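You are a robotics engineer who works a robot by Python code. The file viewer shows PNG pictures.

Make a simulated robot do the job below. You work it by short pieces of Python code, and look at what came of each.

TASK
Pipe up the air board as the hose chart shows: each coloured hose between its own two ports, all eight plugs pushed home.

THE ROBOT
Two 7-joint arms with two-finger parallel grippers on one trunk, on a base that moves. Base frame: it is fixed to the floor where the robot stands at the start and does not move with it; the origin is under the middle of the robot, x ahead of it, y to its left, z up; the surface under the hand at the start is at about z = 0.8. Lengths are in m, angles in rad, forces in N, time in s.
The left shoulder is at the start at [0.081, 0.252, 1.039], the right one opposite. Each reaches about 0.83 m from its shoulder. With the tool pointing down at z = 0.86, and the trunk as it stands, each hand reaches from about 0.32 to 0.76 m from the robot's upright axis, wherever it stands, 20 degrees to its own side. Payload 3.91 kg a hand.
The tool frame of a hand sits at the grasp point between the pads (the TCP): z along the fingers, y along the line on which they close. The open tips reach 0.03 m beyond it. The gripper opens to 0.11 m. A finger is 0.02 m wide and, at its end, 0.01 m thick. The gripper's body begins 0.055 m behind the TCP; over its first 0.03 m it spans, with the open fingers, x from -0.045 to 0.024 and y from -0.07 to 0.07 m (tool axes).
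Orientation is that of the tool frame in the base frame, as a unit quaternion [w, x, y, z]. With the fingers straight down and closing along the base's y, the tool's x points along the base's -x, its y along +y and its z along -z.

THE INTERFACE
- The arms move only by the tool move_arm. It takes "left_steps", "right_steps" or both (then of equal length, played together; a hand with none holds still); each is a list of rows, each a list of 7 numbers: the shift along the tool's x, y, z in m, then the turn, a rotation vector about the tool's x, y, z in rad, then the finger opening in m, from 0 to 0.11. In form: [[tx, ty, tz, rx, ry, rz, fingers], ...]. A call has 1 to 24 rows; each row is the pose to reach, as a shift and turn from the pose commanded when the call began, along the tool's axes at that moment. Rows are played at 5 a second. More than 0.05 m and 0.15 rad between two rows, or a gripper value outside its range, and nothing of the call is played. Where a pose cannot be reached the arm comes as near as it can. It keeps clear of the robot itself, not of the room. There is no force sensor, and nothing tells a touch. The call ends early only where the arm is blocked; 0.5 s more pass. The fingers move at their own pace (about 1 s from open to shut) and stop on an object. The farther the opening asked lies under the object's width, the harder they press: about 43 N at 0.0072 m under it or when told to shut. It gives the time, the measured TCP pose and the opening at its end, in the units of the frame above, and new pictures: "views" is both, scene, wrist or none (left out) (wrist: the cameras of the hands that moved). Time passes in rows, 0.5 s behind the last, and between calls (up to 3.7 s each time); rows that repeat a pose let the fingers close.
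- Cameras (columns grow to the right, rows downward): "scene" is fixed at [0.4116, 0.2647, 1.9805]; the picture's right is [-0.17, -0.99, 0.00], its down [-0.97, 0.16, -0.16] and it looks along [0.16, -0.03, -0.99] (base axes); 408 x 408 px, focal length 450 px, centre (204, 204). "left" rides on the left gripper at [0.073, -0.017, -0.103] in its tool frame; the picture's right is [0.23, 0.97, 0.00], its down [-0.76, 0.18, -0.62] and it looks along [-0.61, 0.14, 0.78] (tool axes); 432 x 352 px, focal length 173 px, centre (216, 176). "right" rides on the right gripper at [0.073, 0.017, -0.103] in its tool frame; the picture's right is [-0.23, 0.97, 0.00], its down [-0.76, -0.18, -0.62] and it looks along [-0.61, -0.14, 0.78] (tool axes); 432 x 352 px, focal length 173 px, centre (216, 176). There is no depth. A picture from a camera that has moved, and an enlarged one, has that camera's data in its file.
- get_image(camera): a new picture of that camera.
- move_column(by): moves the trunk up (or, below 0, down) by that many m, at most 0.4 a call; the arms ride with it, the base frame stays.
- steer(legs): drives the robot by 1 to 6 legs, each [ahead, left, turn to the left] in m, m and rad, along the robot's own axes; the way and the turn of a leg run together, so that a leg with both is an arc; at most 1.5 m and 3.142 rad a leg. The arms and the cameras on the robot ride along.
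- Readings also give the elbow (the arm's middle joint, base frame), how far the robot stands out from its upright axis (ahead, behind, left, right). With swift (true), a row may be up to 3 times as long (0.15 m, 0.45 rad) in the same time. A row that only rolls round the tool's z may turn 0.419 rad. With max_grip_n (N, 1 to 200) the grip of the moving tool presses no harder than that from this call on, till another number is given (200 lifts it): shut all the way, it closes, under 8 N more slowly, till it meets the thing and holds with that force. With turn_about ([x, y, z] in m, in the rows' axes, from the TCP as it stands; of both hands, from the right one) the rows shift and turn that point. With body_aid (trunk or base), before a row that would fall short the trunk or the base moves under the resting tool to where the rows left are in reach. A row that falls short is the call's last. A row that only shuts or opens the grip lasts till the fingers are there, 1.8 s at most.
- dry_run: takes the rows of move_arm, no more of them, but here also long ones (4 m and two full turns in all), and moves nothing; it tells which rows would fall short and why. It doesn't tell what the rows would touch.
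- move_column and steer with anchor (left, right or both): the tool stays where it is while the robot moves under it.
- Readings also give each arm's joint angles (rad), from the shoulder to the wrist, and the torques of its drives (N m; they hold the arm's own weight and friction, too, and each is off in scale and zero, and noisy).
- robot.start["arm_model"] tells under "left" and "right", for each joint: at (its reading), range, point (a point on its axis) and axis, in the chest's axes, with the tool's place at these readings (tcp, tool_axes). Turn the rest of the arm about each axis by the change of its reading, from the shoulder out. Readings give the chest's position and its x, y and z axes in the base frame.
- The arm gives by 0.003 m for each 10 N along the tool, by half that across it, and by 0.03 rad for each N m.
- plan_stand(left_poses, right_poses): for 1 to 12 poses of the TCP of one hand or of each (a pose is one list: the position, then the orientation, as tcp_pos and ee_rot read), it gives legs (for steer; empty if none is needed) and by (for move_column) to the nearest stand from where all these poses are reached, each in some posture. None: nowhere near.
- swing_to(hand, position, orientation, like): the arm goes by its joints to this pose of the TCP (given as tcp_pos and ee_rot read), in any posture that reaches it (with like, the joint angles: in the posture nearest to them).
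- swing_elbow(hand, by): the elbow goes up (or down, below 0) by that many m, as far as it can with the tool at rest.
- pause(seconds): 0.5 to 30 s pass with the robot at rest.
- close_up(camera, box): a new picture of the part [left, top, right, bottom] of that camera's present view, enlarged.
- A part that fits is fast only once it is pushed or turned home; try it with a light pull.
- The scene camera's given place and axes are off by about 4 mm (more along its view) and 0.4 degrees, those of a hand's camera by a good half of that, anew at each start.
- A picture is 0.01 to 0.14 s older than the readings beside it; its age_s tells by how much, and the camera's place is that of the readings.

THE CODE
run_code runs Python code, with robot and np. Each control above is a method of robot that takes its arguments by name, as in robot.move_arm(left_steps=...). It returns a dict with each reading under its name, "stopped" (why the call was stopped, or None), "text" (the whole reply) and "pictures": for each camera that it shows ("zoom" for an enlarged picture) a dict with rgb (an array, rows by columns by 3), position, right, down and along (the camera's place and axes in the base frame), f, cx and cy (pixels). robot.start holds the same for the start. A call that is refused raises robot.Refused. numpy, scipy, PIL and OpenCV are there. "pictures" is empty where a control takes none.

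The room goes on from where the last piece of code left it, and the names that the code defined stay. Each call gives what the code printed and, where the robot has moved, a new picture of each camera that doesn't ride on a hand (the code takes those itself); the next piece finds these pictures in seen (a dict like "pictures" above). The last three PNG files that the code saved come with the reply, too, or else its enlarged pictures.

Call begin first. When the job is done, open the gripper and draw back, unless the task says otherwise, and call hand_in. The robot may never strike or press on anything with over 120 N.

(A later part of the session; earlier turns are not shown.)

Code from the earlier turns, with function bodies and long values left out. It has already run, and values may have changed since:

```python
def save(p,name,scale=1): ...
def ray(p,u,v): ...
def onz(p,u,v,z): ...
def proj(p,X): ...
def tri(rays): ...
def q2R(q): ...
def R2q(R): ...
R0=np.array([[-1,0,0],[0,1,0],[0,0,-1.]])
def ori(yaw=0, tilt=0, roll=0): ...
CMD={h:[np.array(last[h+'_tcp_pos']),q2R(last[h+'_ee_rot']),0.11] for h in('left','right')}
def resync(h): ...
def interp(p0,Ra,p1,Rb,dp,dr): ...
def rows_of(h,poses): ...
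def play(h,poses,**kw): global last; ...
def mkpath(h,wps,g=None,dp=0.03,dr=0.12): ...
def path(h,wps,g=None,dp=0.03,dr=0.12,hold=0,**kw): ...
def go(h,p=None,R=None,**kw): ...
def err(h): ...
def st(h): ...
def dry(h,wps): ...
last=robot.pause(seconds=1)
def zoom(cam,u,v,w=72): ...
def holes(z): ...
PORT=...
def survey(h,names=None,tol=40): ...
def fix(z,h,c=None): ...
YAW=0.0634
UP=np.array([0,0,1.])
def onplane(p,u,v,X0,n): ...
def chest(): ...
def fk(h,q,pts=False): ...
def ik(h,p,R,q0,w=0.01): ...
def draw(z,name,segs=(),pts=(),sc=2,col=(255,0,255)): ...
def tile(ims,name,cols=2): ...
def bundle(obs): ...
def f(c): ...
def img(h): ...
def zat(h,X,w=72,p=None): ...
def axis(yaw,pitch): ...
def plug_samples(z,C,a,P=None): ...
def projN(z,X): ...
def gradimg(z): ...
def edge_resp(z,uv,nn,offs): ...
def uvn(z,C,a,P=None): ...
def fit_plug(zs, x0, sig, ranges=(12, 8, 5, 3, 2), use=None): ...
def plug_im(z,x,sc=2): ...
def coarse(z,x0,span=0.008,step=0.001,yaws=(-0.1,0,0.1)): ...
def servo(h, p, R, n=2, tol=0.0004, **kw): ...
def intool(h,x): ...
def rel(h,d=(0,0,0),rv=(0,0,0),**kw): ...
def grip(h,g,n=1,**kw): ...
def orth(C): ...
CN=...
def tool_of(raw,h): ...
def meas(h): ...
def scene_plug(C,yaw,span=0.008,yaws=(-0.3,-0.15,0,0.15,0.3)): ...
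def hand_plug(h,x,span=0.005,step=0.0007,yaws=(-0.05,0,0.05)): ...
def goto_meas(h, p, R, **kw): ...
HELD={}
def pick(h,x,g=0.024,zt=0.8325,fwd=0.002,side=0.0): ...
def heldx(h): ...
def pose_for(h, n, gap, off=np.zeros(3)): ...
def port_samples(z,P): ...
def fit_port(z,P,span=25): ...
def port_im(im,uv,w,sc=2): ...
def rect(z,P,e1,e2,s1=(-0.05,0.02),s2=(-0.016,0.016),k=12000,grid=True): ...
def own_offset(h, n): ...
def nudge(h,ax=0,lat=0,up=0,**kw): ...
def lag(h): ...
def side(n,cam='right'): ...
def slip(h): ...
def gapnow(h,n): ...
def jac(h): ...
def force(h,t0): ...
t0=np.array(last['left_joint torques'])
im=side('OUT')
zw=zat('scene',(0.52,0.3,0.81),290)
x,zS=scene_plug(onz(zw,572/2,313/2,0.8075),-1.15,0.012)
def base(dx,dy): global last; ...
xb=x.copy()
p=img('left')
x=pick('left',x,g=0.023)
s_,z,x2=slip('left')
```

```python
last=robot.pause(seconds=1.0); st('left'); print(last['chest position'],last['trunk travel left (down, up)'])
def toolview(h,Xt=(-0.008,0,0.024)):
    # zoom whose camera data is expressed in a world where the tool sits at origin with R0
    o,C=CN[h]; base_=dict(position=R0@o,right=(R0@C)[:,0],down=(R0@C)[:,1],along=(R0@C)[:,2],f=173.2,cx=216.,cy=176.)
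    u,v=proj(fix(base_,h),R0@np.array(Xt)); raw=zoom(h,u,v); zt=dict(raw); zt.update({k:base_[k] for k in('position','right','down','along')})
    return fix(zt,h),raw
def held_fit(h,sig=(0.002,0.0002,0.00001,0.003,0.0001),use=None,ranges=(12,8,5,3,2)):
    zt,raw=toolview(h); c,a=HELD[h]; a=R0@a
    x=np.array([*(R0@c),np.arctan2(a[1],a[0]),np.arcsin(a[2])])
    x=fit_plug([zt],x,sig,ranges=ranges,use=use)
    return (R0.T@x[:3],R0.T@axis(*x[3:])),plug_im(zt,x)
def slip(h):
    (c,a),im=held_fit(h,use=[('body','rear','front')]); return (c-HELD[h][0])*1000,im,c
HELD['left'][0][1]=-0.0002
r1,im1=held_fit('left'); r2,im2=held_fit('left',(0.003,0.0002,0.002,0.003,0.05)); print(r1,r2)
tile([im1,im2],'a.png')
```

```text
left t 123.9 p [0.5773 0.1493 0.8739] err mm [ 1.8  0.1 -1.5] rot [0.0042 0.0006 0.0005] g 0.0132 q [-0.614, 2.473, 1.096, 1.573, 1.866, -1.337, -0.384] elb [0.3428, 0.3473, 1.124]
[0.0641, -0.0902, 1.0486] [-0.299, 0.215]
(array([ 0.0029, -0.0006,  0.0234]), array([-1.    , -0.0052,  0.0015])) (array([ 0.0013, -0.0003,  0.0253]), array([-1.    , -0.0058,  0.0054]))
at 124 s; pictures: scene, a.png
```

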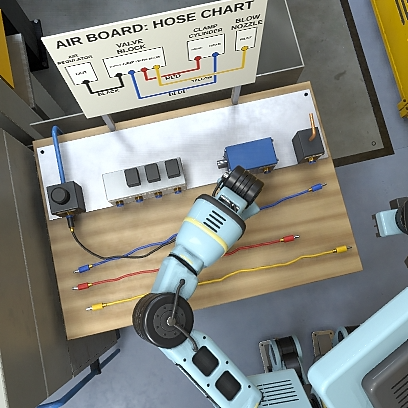

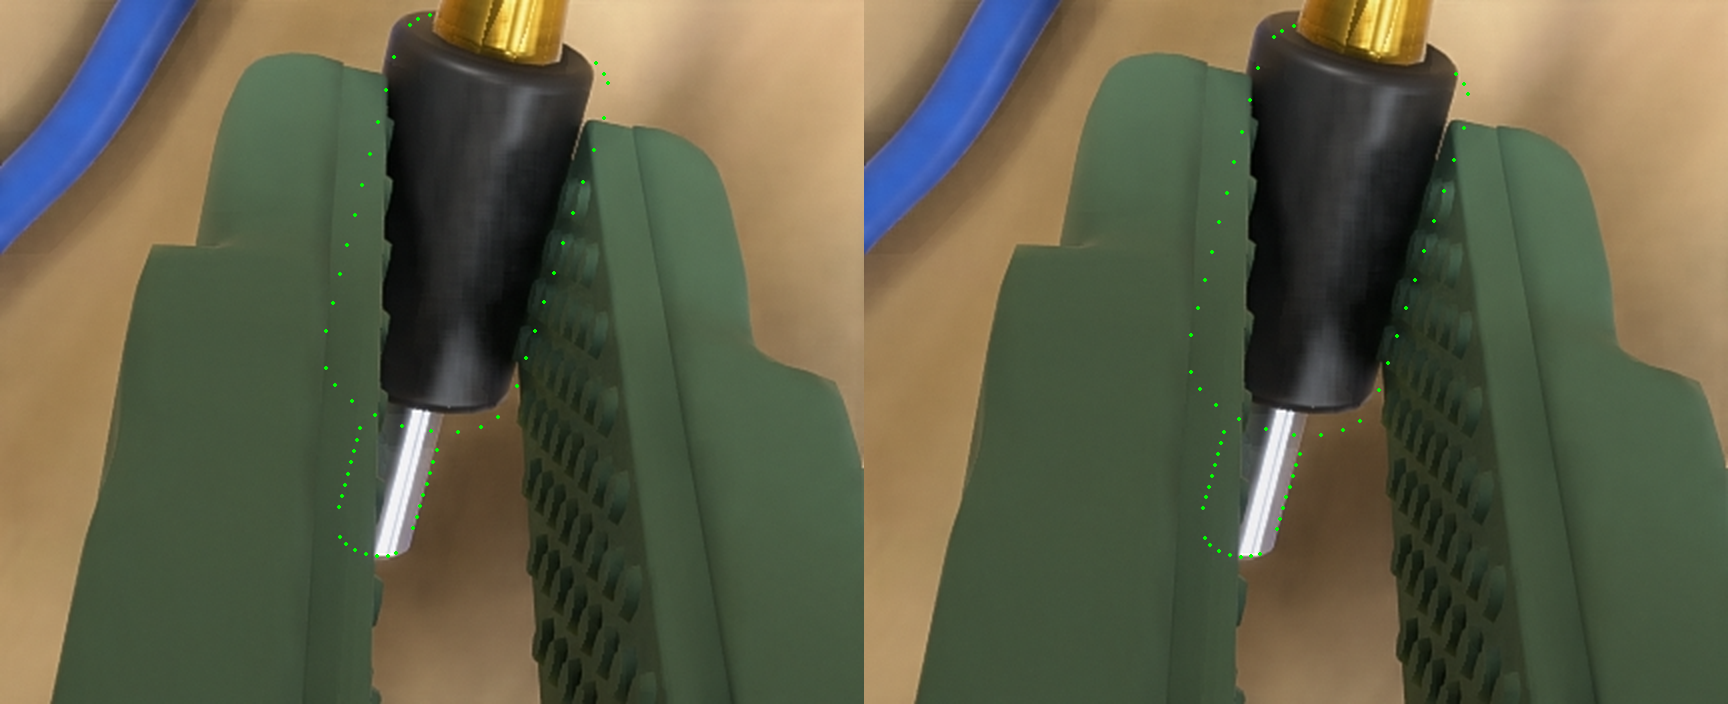

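```python
zt,raw=toolview('left')
best=[]
for pitch in np.arange(0,0.6,0.05):
    for zz in np.arange(0.022,0.034,0.001):
        for xx in np.arange(-0.004,0.005,0.0005):
            C=R0@np.array([xx,-0.0002,zz]); uv,nn,tags=uvn(zt,C,axis(0,pitch)); best.append((np.minimum(edge_resp(zt,uv,nn,np.array([-1,0,1.])).max(1),30).mean(),*C,0,pitch))
best.sort(reverse=True); print(np.array(best[:4]))
x=fit_plug([zt],best[0][1:],(0.003,0.0002,0.002,0.003,0.05),ranges=(4,3,2)); print(R0.T@x[:3],x[3:]); plug_im(zt,x).save('a.png')
```

```text
[[17.9232  0.     -0.0002 -0.031   0.      0.2   ]
 [17.5762  0.0005 -0.0002 -0.032   0.      0.25  ]
 [17.4867  0.     -0.0002 -0.031   0.      0.15  ]
 [17.4029 -0.0005 -0.0002 -0.03    0.      0.15  ]]
[-0.0004 -0.0001  0.0316] [-0.0004  0.1843]
at 124 s; pictures: a.png
```

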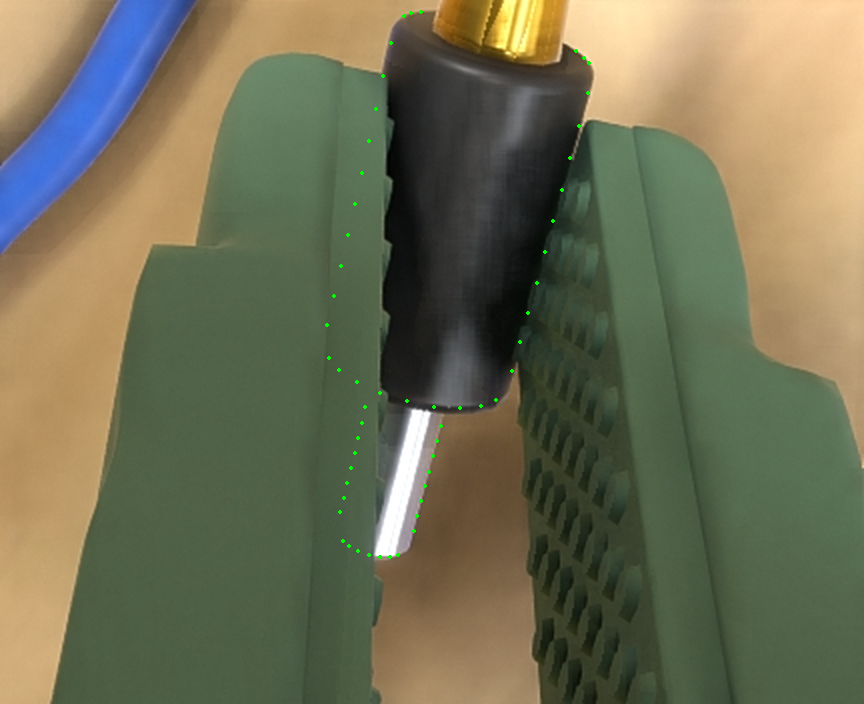

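```python
path('left',[((0.577,0.155,0.853),None),((0.577,0.185,0.851),ori(-1.1))],dp=0.008,hold=2); st('left')
goto_meas('left',(0.577,0.185,0.8425),ori(-1.1),dp=0.004,hold=3); st('left')
grip('left',0.026); go('left',CMD['left'][0]+UP*0.03,dp=0.015,hold=3); st('left')
x=np.array([0.577,0.185,0.8075,-1.1,0]); x,z=hand_plug('left',x,0.008,0.0008,(-0.2,-0.1,0,0.1)); print(x); plug_im(z,x).save('b.png')
```

```text
left t 125.8 p [0.5762 0.1853 0.8513] err mm [-0.8  0.3  0.3] rot [-0.0038 -0.0001 -0.0054] g 0.0132 q [-0.639, 2.403, 1.07, 1.571, 1.833, -1.312, -0.37] elb [0.3347, 0.3655, 1.107]
left t 127.1 p [0.5789 0.1856 0.8415] err mm [ 1.1  0.9 -0.7] rot [ 0.003   0.0002 -0.0012] g 0.0132 q [-0.651, 2.414, 1.061, 1.564, 1.822, -1.299, -0.358] elb [0.3373, 0.3633, 1.1059]
left t 129.0 p [0.5793 0.1859 0.8729] err mm [1.6 1.2 0.7] rot [ 0.0028 -0.0009 -0.0019] g 0.026 q [-0.599, 2.412, 1.073, 1.56, 1.857, -1.353, -0.368] elb [0.3319, 0.3628, 1.1204]
[ 0.5801  0.1851  0.8075 -1.0003 -0.    ]
at 129 s; pictures: scene, b.png
```

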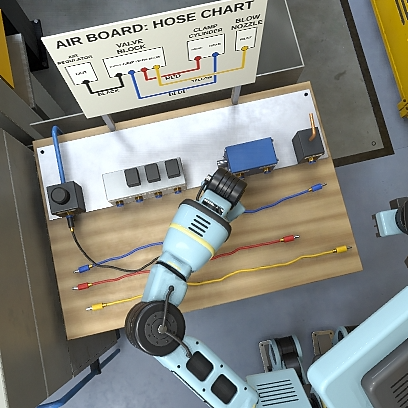

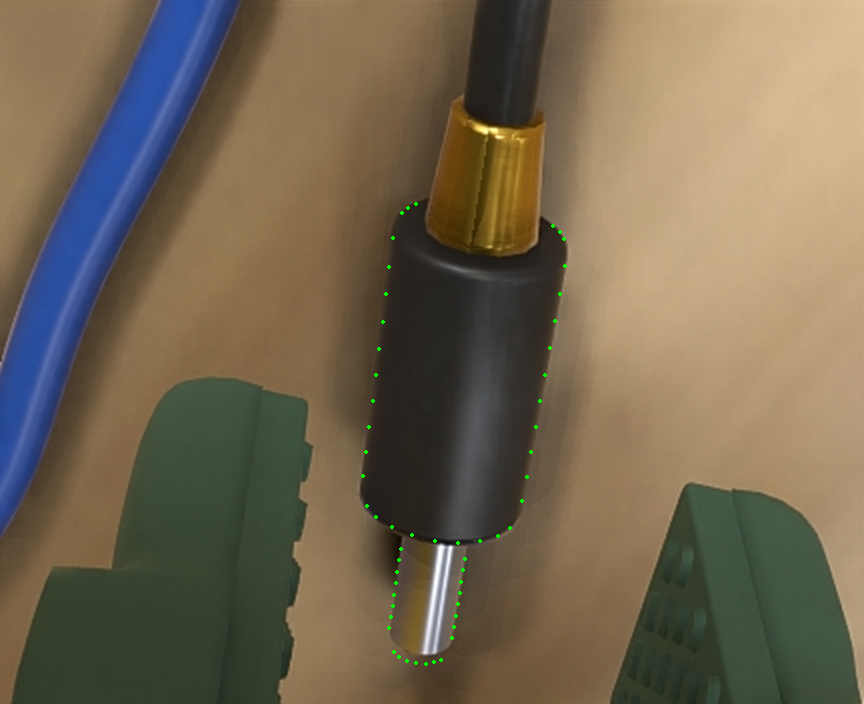

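```python
def settle(h,n=4):
    global last
    p0,_=meas(h)
    for i in range(n):
        last=robot.pause(seconds=0.5); p1,_=meas(h)
        if np.linalg.norm(p1-p0)<0.0009: return p1
        p0=p1
    print('not still'); return p1
def hand_plug(h,x,span=0.005,step=0.0007,yaws=(-0.05,0,0.05)):
    x=np.array(x,float); x[2]=0.8075; x[4]=0
    z=zat(h,x[:3]); xc=coarse(z,x,span,step,yaws); x=fit_plug([z],xc,[0.005,0.005,0.00001,0.1,0.05],ranges=(6,4,3,2))
    if abs(x[4])>0.02:
        x[2]=0.8075+0.013*abs(x[4]); x=fit_plug([z],x,[0.005,0.005,0.00001,0.1,0.05],ranges=(5,3,2))
    return x,z
def pick(h,x,g=0.024,zt=0.832,fwd=0.001,sidem=0.0):
    a=axis(x[3],0)
    goto_meas(h,[*(x[:3]-a*fwd)[:2],0.846],ori(x[3]),g=g,dp=0.015,hold=3); settle(h)
    x,z=hand_plug(h,x,0.003,0.0005,(0,)); print('mid',x,intool(h,x)); a=axis(x[3],0); l=np.cross(UP,a)
    goto_meas(h,[*(x[:3]-a*fwd+l*sidem)[:2],zt],ori(x[3]),dp=0.005,hold=3); p=settle(h)
    if p[2]>zt+0.001:
        go(h,CMD[h][0]-UP*min(p[2]-zt,0.003),hold=2); p=settle(h)
    x,z=hand_plug(h,x,0.002,0.0005,(0,)); c,a=intool(h,x); print('low',x,c,a,p); im1=plug_im(z,x)
    if c[2]>0.0265 or abs(c[1])>0.003: im1.save('a.png'); print('not closing'); return None
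    grip(h,0.0,2); print('width',last[h+'_grip_width'])
    c[1]=-0.0002; a[1]=-0.005 if h=='left' else 0.008; HELD[h]=(c,a/np.linalg.norm(a))
    HELD[h],im2=held_fit(h,(0.002,0.0002,0.0003,0.003,0.01),ranges=(8,5,3,2)); print('held',HELD[h])
    tile([im1,im2],'a.png'); return x
x,z=hand_plug('left',x,0.002,0.0005,(0,)); print(x)
x=pick('left',x,g=0.023)
if x is not None:
    go('left',CMD['left'][0]+np.array([-0.005,0.01,0.043]),dp=0.012,hold=2)
    r,im=held_fit('left',(0.002,0.0002,0.001,0.003,0.03)); print(r); im.save('b.png')
```

```text
[ 0.5799  0.1853  0.8083 -0.9943 -0.0713]
mid [ 0.5785  0.1862  0.8084 -0.9869 -0.0857] (array([-0.0002, -0.0003,  0.0357]), array([-0.9963,  0.0041,  0.0855]))
low [ 0.5781  0.1849  0.8084 -0.9871 -0.0802] [-0.0006  0.0002  0.0237] [-0.9967  0.0046  0.0813] [0.5776 0.1854 0.8321]
width 0.0136
held (array([-0.0007, -0.0002,  0.0238]), array([-0.9965, -0.0032,  0.0833]))
(array([-0.0007, -0.0003,  0.0239]), array([-0.9969, -0.0015,  0.0789]))
at 135 s; pictures: scene, a.png, b.png
```

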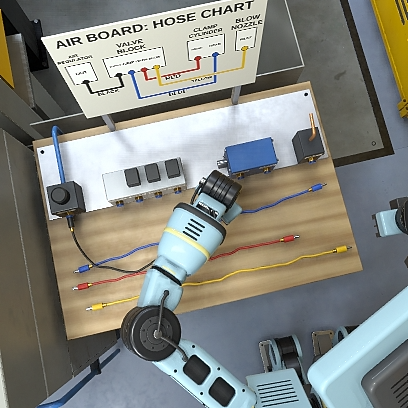

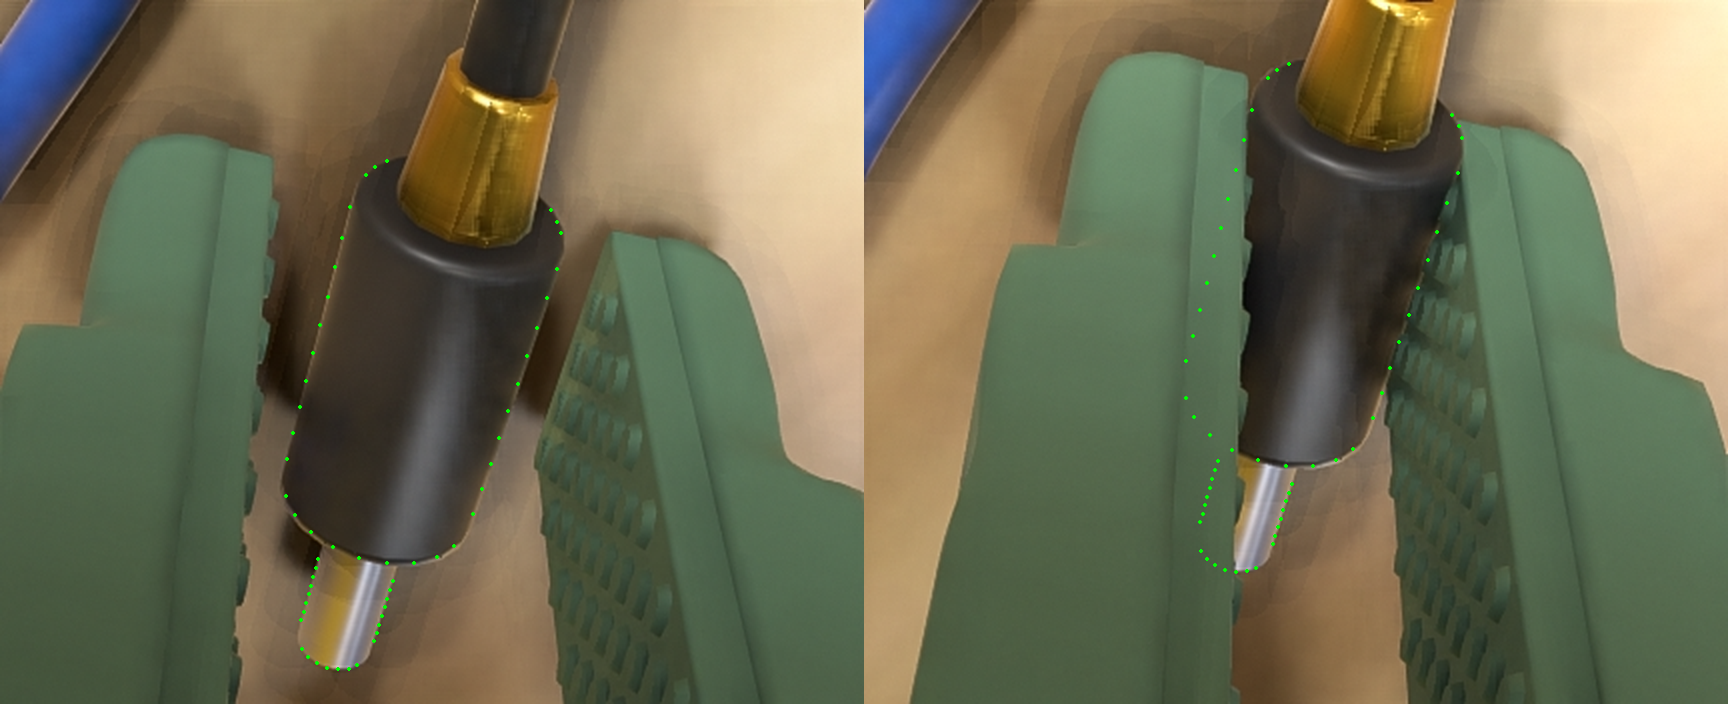

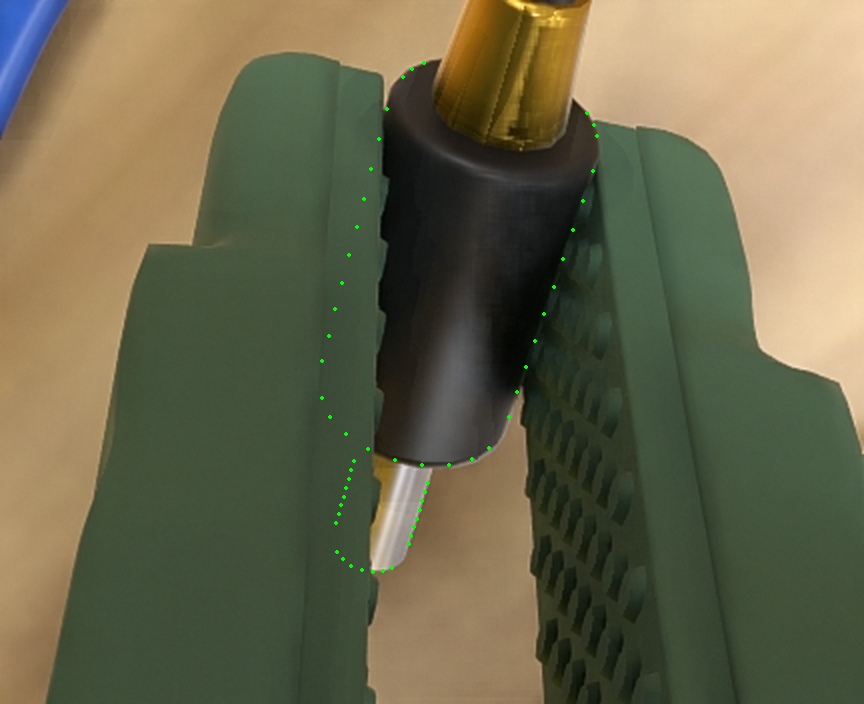

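```python
HELD['left']=r
p,R=pose_for('left','SUPPLY',0.015); print(p,R@HELD['left'][1])
path('left',[((0.555,0.30,0.885),ori(-0.45)),((0.555,0.42,0.88),R),(p,R)],dp=0.015,dr=0.08,hold=3); st('left'); print(last['stands out'])
wp=[((0.5,-0.02,1.0),ori(0.8,0.5)),((0.595,0.06,0.975),ori(1.05,0.85))]
dry('right',wp); ok=path('right',wp,hold=3); st('right')
print(held_fit('left',(0.002,0.0002,0.001,0.003,0.03))[0])
d,im,z=own_offset('left','SUPPLY'); im.save('a.png')
side('SUPPLY').save('b.png')
save(zat('scene',(0.52,0.3,0.81),290),'c.png',2)
```

```text
[0.5689 0.4334 0.8738] [ 0.9981  0.0619 -0.    ]
left t 139.0 p [0.5694 0.4332 0.8726] err mm [ 0.5 -0.2 -1.2] rot [-0.0007 -0.0022 -0.0035] g 0.0136 q [-0.529, 2.058, 0.941, 1.299, 1.819, -1.339, 0.19] elb [0.2448, 0.4428, 1.1]
[0.61, 0.316, 0.606, 0.416]
every row is in reach
right t 142.3 p [0.5959 0.0625 0.9738] err mm [ 0.9  2.5 -1.2] rot [ 0.0004  0.0022 -0.0001] g 0.0048 q [2.197, 0.101, -1.422, 1.398, -1.798, 0.908, -2.826] elb [0.4151, -0.3513, 1.0534]
(array([-0.0005, -0.0004,  0.0234]), array([-0.9958, -0.0036,  0.0918]))
SUPPLY by pose (ax,lat,up) mm [-14.6  -0.6  -1.2] by picture [-14.6  -0.4  -0.6] pts 20 held [-0.6976 -0.3108 23.8913]
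at 142 s; pictures: scene, a.png, b.png, c.png
```

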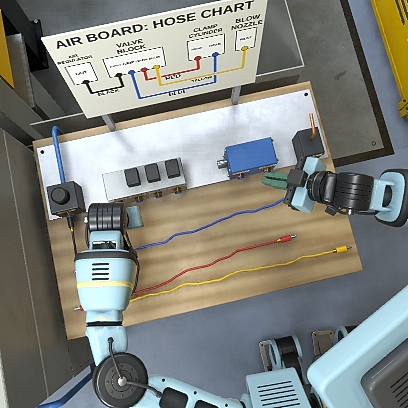

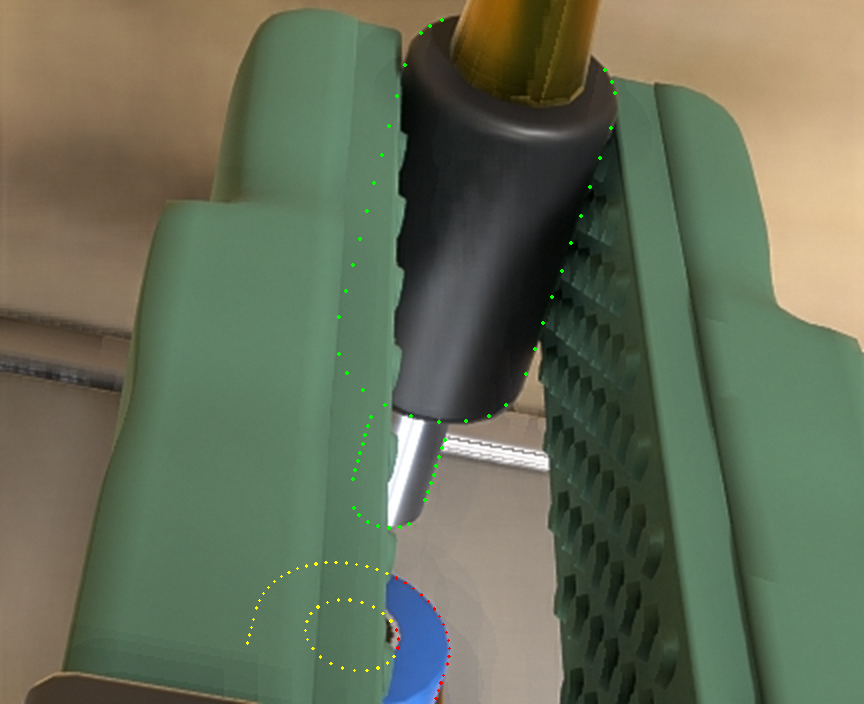

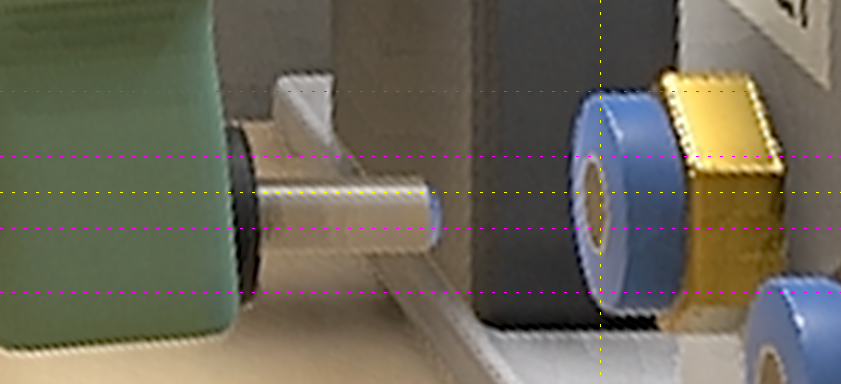

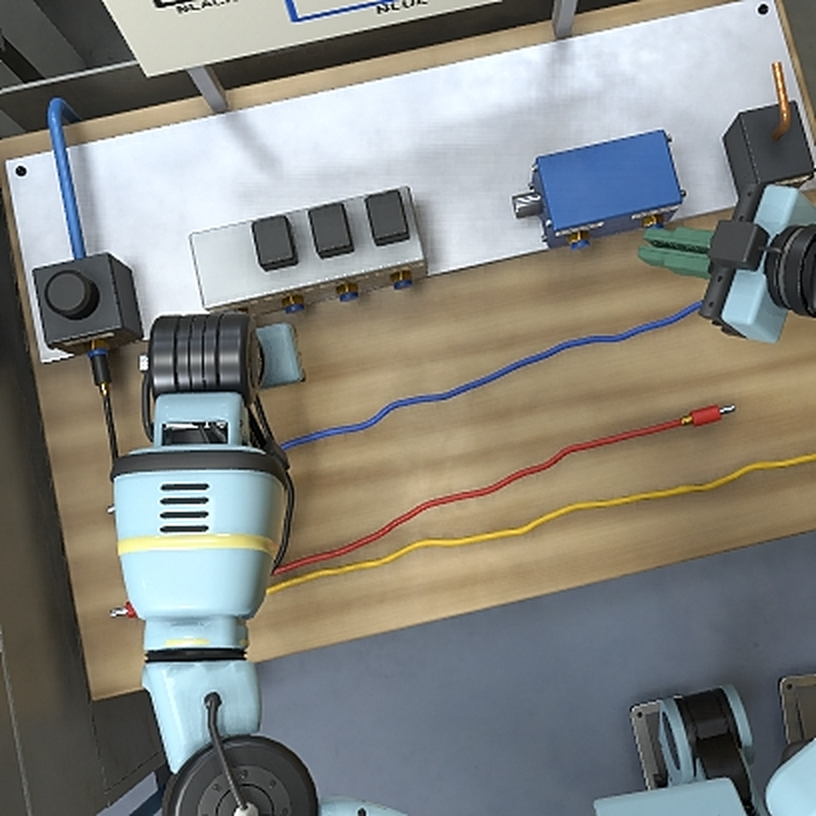

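```python
nudge('left',0.011,0.0004,0.0009,dp=0.005,hold=3)
d,im,z=own_offset('left','SUPPLY'); im.save('a.png')
side('SUPPLY').save('b.png')
```

```text
SUPPLY by pose (ax,lat,up) mm [-3.5  0.1  0.4] by picture [-3.5 -0.2  0.5] pts 21 held [-0.7018 -0.2857 23.8916]
at 144 s; pictures: scene, a.png, b.png
```

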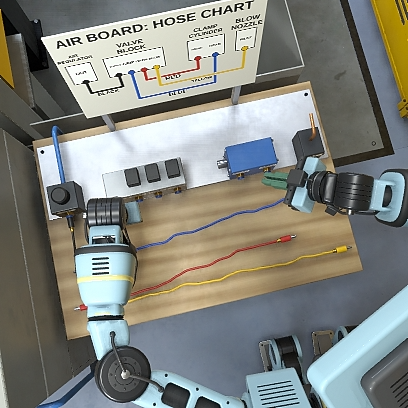

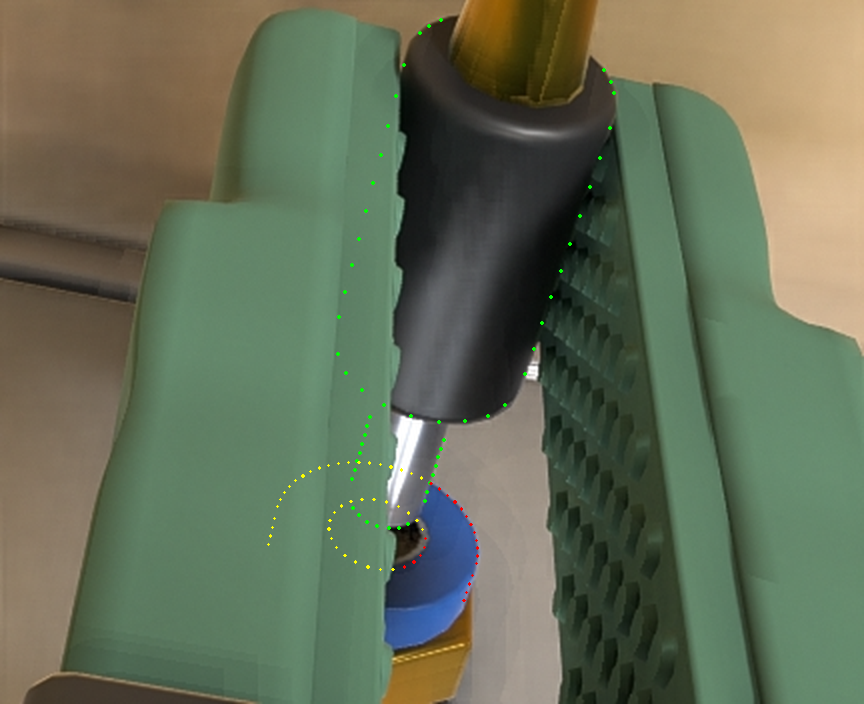

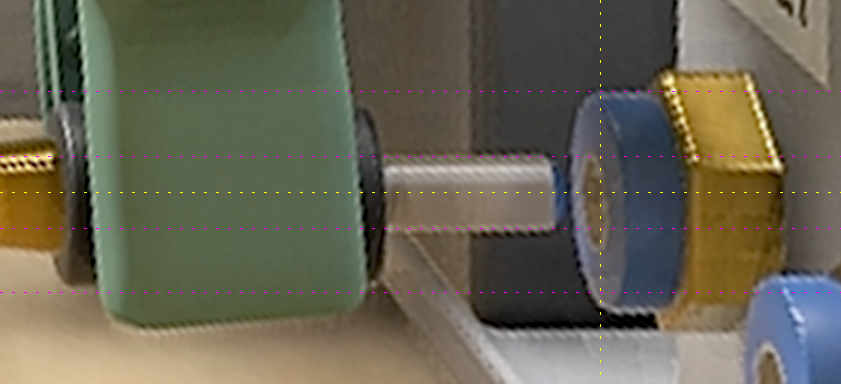

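```python
def insert(h,n,cam=None,Fmax=16):
    t0=np.array(last[h+'_joint torques']); l0=lag(h); ims=[]; good=False
    for i,s_ in enumerate([0.007,0.004,0.004,0.003,0.003,0.003,0.003,0.002,0.002,0.002,0.002]):
        nudge(h,s_,dp=0.002,hold=2); F=force(h,t0); dpt=gapnow(h,n); sl=slip(h)[0]
        print(i,'lag',lag(h),'depth',dpt,'F',F,'slip',sl.round(1))
        if i==0: t0=t0
        if cam and i in(0,): ims.append(side(n,cam))
        if dpt[0]<7 and (F[0]>10 or lag(h)[0]-l0[0]<-5): print('JAM'); break
        if abs(sl[0])>1.5: print('SLIP'); break
        if dpt[0]>13.5 and F[0]>Fmax: good=True; break
        if F[0]>30: print('HIGH'); break
    if cam: ims.append(side(n,cam))
    if good:
        l=lag(h)[0]/1000
        nudge(h,l-0.003,dp=0.003,hold=2); print('pull: lag',lag(h),'depth',gapnow(h,n),'F',force(h,t0),'slip',slip(h)[0].round(1))
        if cam: ims.append(side(n,cam))
        nudge(h,0.0035,dp=0.002,hold=1); print('rest: lag',lag(h),'depth',gapnow(h,n),'F',force(h,t0))
    if ims: tile(ims,'b.png',1)
    slip(h)[1].save('a.png'); return good
nudge('left',0,0,-0.0006,hold=2)
good=insert('left','SUPPLY','right')
```

```text
0 lag [ 1.3 -0.1  0.2] depth [4.3 0.2 0.5] F [ 1.5  2.8 -0.2] slip [-0.1  0.  -0. ]
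1 lag [-0.3  0.8 -0.5] depth [ 6.6  1.1 -0.3] F [3.3 3.5 0.3] slip [-0.1  0.  -0. ]
2 lag [-0.8 -0.2  0.1] depth [10.   0.1  0.2] F [4.5 2.7 2.2] slip [-0.1  0.  -0. ]
3 lag [-3.9 -0.9  0.2] depth [ 9.8 -0.6  0.1] F [7.1 4.8 2.5] slip [-0.1  0.  -0. ]
4 lag [-4.7 -0.5 -0.4] depth [11.9 -0.2 -0.6] F [10.4  3.3  1.2] slip [-0.1  0.  -0. ]
5 lag [-4.  -0.3 -0.9] depth [15.7  0.  -1. ] F [8.9 3.9 1.6] slip [-0.2  0.1 -0. ]
6 lag [-7.4 -0.3  0.6] depth [15.2  0.1  0.4] F [15.7  4.1  1.4] slip [-0.2  0.1 -0. ]
7 lag [-9.2 -0.1 -1.2] depth [15.2  0.1 -1.6] F [22.9  5.9  0.7] slip [-0.2  0.1 -0. ]
pull: lag [ 3.9 -0.2  0.2] depth [16.9  0.2  0.7] F [-5.5  3.5  1.4] slip [-0.2  0.1 -0. ]
rest: lag [-0.6 -1.3 -0.3] depth [15.8 -1.  -0. ] F [1.4 3.7 1.2]
at 154 s; pictures: scene, b.png, a.png
```

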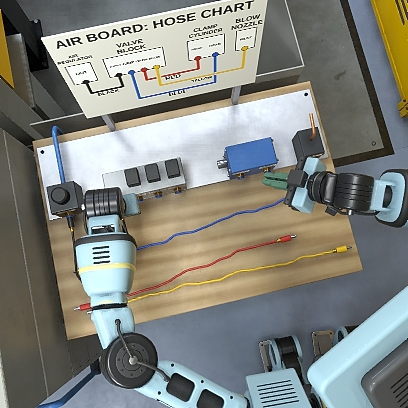

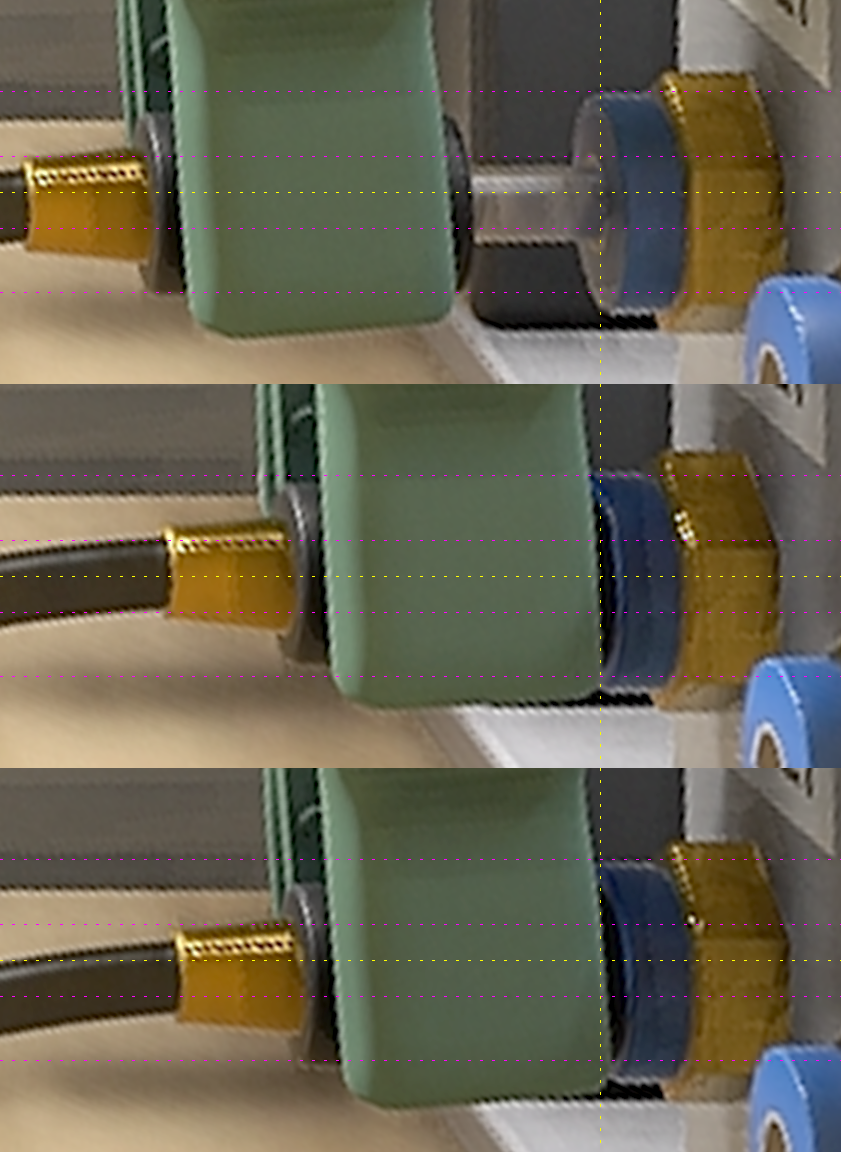

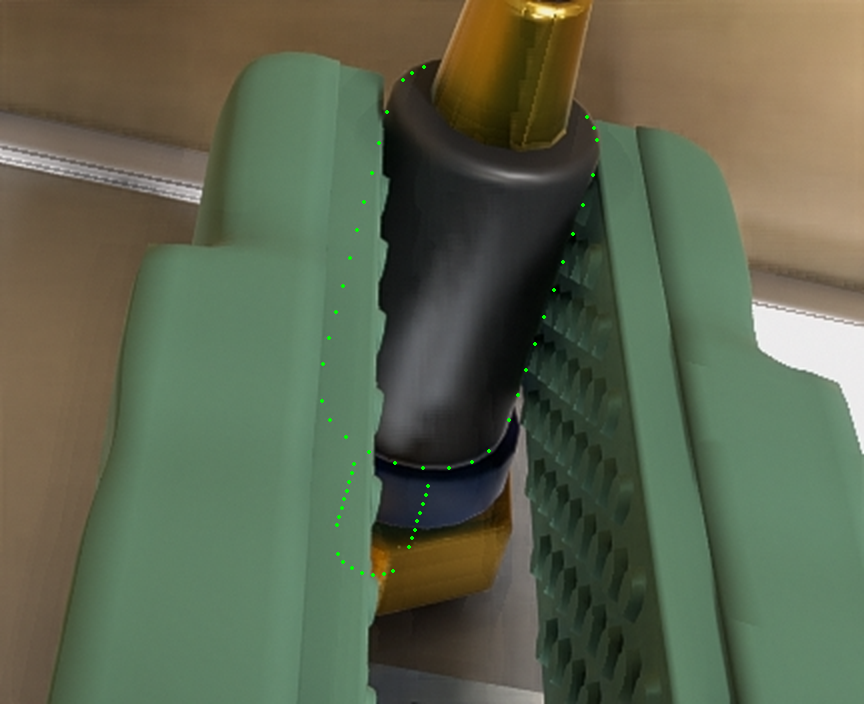

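```python
def release(h,g=0.026):
    grip(h,g); nudge(h,-0.003,0,0.012,dp=0.006,hold=0); nudge(h,-0.01,0,0.05,dp=0.02,hold=0)
release('left')
side('SUPPLY').save('b.png')
path('right',[((0.52,-0.05,1.0),ori(0.7,0.5)),((0.42,-0.2,1.02),ori(0))])
go('left',(0.36,0.30,1.08),ori(0.6),hold=2); st('left')
zw=zat('scene',(0.5,0.42,0.81),170); save(zw,'c.png',2)
save(img('left'),'a.png',2)
```

```text
left t 162.4 p [0.3583 0.2986 1.0798] err mm [-1.7 -1.4 -0.2] rot [ 0.0052  0.0029 -0.002 ] g 0.0252 q [0.106, 1.834, 1.105, 2.047, 2.094, -1.977, 1.382] elb [0.1437, 0.4754, 1.1345]
at 162 s; pictures: scene, b.png, c.png, a.png
```

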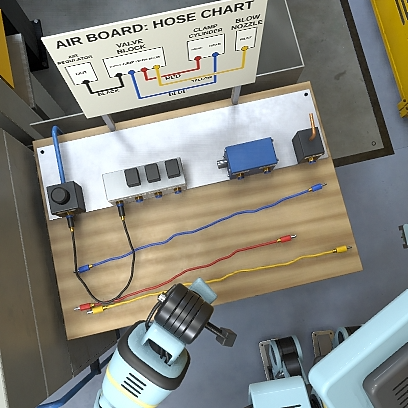

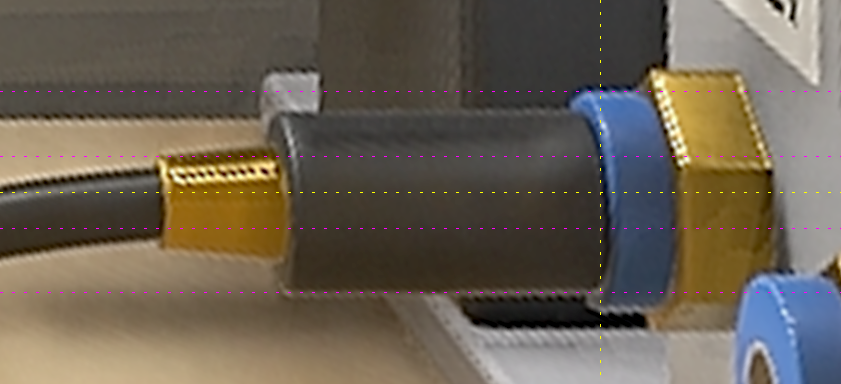

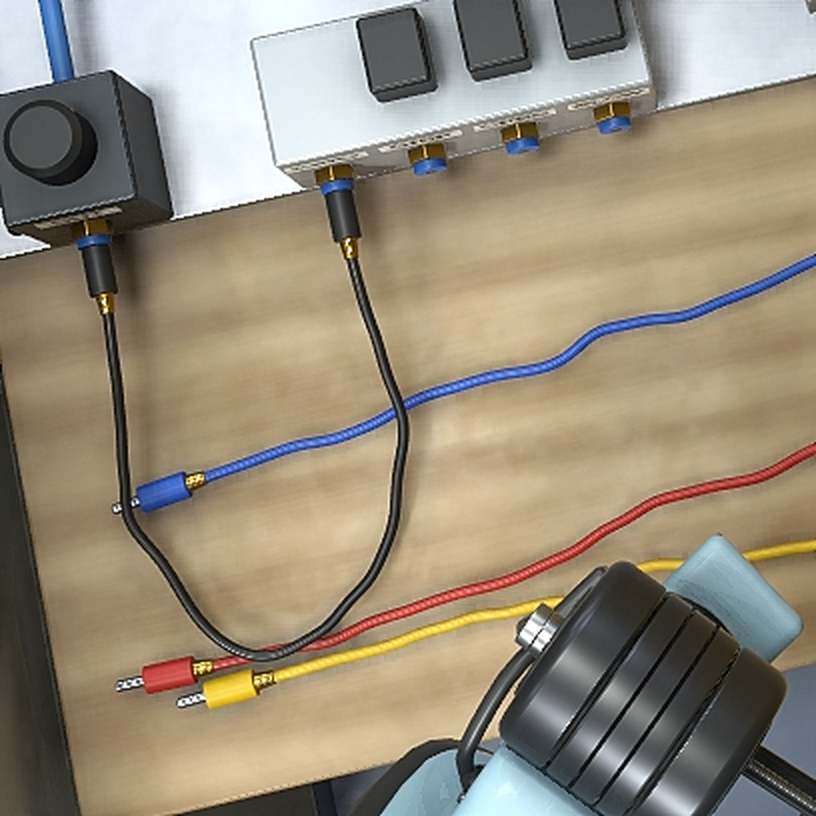

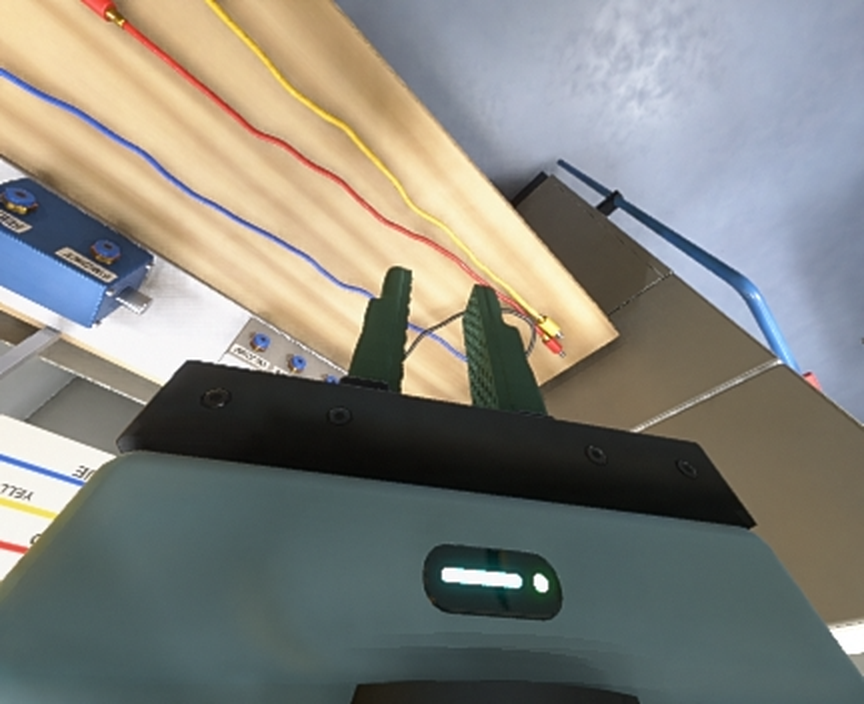

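```python
go('left',(0.46,0.26,1.0),ori(0.6),hold=1); print(last['stands out'],last['left_elbow'])
base(0,0.075); print(last['left_elbow'])
x,zS=scene_plug(onz(img('scene'),316,188,0.8075),-1.45,0.01); print(x); xs_=x.copy()
dry('right',[((x[0]-0.03,x[1],0.96),ori(x[3])),((x[0],x[1],0.8325),ori(x[3])),((0.585,-0.27,0.84),ori(-1.5))])
path('right',[((x[0]-0.03,x[1],0.96),ori(x[3])),((x[0],x[1],0.9),ori(x[3]))],g=0.025,hold=3); st('right')
x,z=hand_plug('right',x); print(x); plug_im(z,x).save('b.png'); save(img('right'),'c.png',2)
```

```text
[0.513, 0.315, 0.612, 0.47] [0.215, 0.4483, 1.1582]
base None [0.0012, -0.0174, 0.0] [0.512, 0.315, 0.612, 0.47]
[0.2158, 0.5208, 1.1572]
[ 0.5894 -0.0755  0.8075 -1.3941  0.    ]
every row is in reach
right t 169.9 p [ 0.59   -0.0757  0.8999] err mm [ 0.6 -0.2 -0.1] rot [ 0.0007 -0.001  -0.0022] g 0.0247 q [2.314, 0.258, -1.691, 1.295, -1.4, 1.539, -0.723] elb [0.406, -0.3242, 1.0929]
[ 0.588  -0.0748  0.8075 -1.3713 -0.0064]
at 170 s; pictures: scene, b.png, c.png
```

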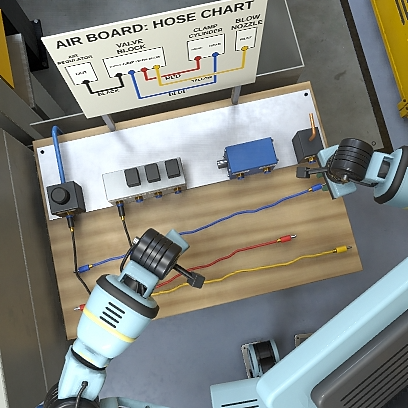

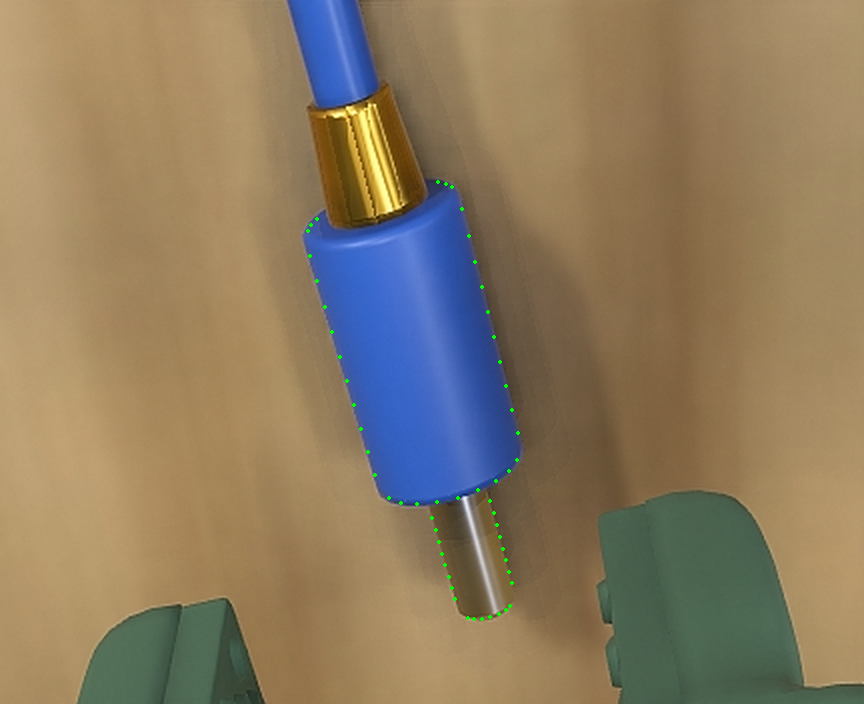

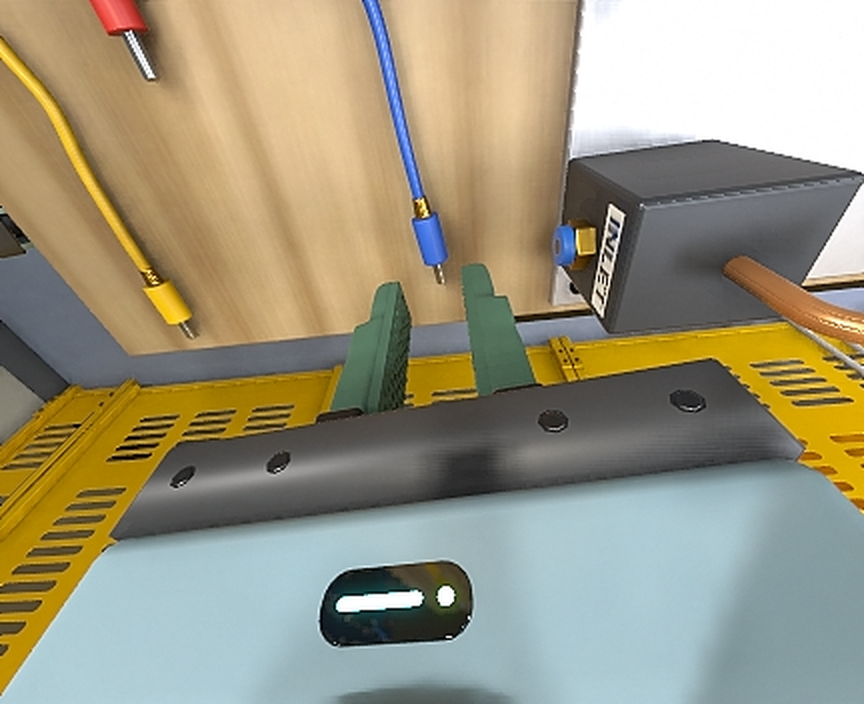

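```python
pr=img('right'); cage=[onz(pr,u/2,v/2,0.0) for u,v in[(70,385),(300,371),(550,340)]]; print('cage foot',cage)
x=pick('right',x,g=0.025)
if x is not None and max(c[1] for c in cage)<-0.62:
    go('right',CMD['right'][0]+UP*0.012,dp=0.006,hold=0)
    go('right',(0.585,-0.27,0.846),ori(-1.5),dp=0.012,hold=2); st('right'); print(last['stands out'])
    print(held_fit('right',(0.002,0.0002,0.001,0.003,0.03))[0])
go('left',(0.40,0.28,1.03),ori(1.2),hold=1)
zw=zat('scene',(0.5,0.42,0.81),170); save(zw,'c.png',2)
```

```text
cage foot [array([-0.8955, -0.8739,  0.    ]), array([ 0.0363, -0.8574,  0.    ]), array([ 0.9754, -0.7668,  0.    ])]
mid [ 0.5877 -0.0752  0.8075 -1.373  -0.0123] (array([-0.0003,  0.0005,  0.0392]), array([-0.9999, -0.0044,  0.0158]))
low [ 0.5873 -0.0739  0.8075 -1.3752 -0.0188] [-0.0009  0.      0.0236] [-0.9998  0.0042  0.0211] [ 0.587  -0.073   0.8311]
width 0.0135
held (array([-0.0009, -0.    ,  0.0235]), array([-0.9998,  0.0071,  0.0205]))
right t 179.4 p [ 0.5847 -0.2699  0.8472] err mm [-0.3  0.1  1.2] rot [-0.0007  0.0011 -0.0017] g 0.0135 q [2.299, 0.724, -1.785, 1.529, -1.461, 1.456, -0.855] elb [0.3465, -0.4668, 1.0707]
[0.642, 0.316, 0.612, 0.525]
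(array([-0.0009, -0.    ,  0.0235]), array([-0.9997,  0.0072,  0.0215]))
at 181 s; pictures: scene, a.png, c.png
```

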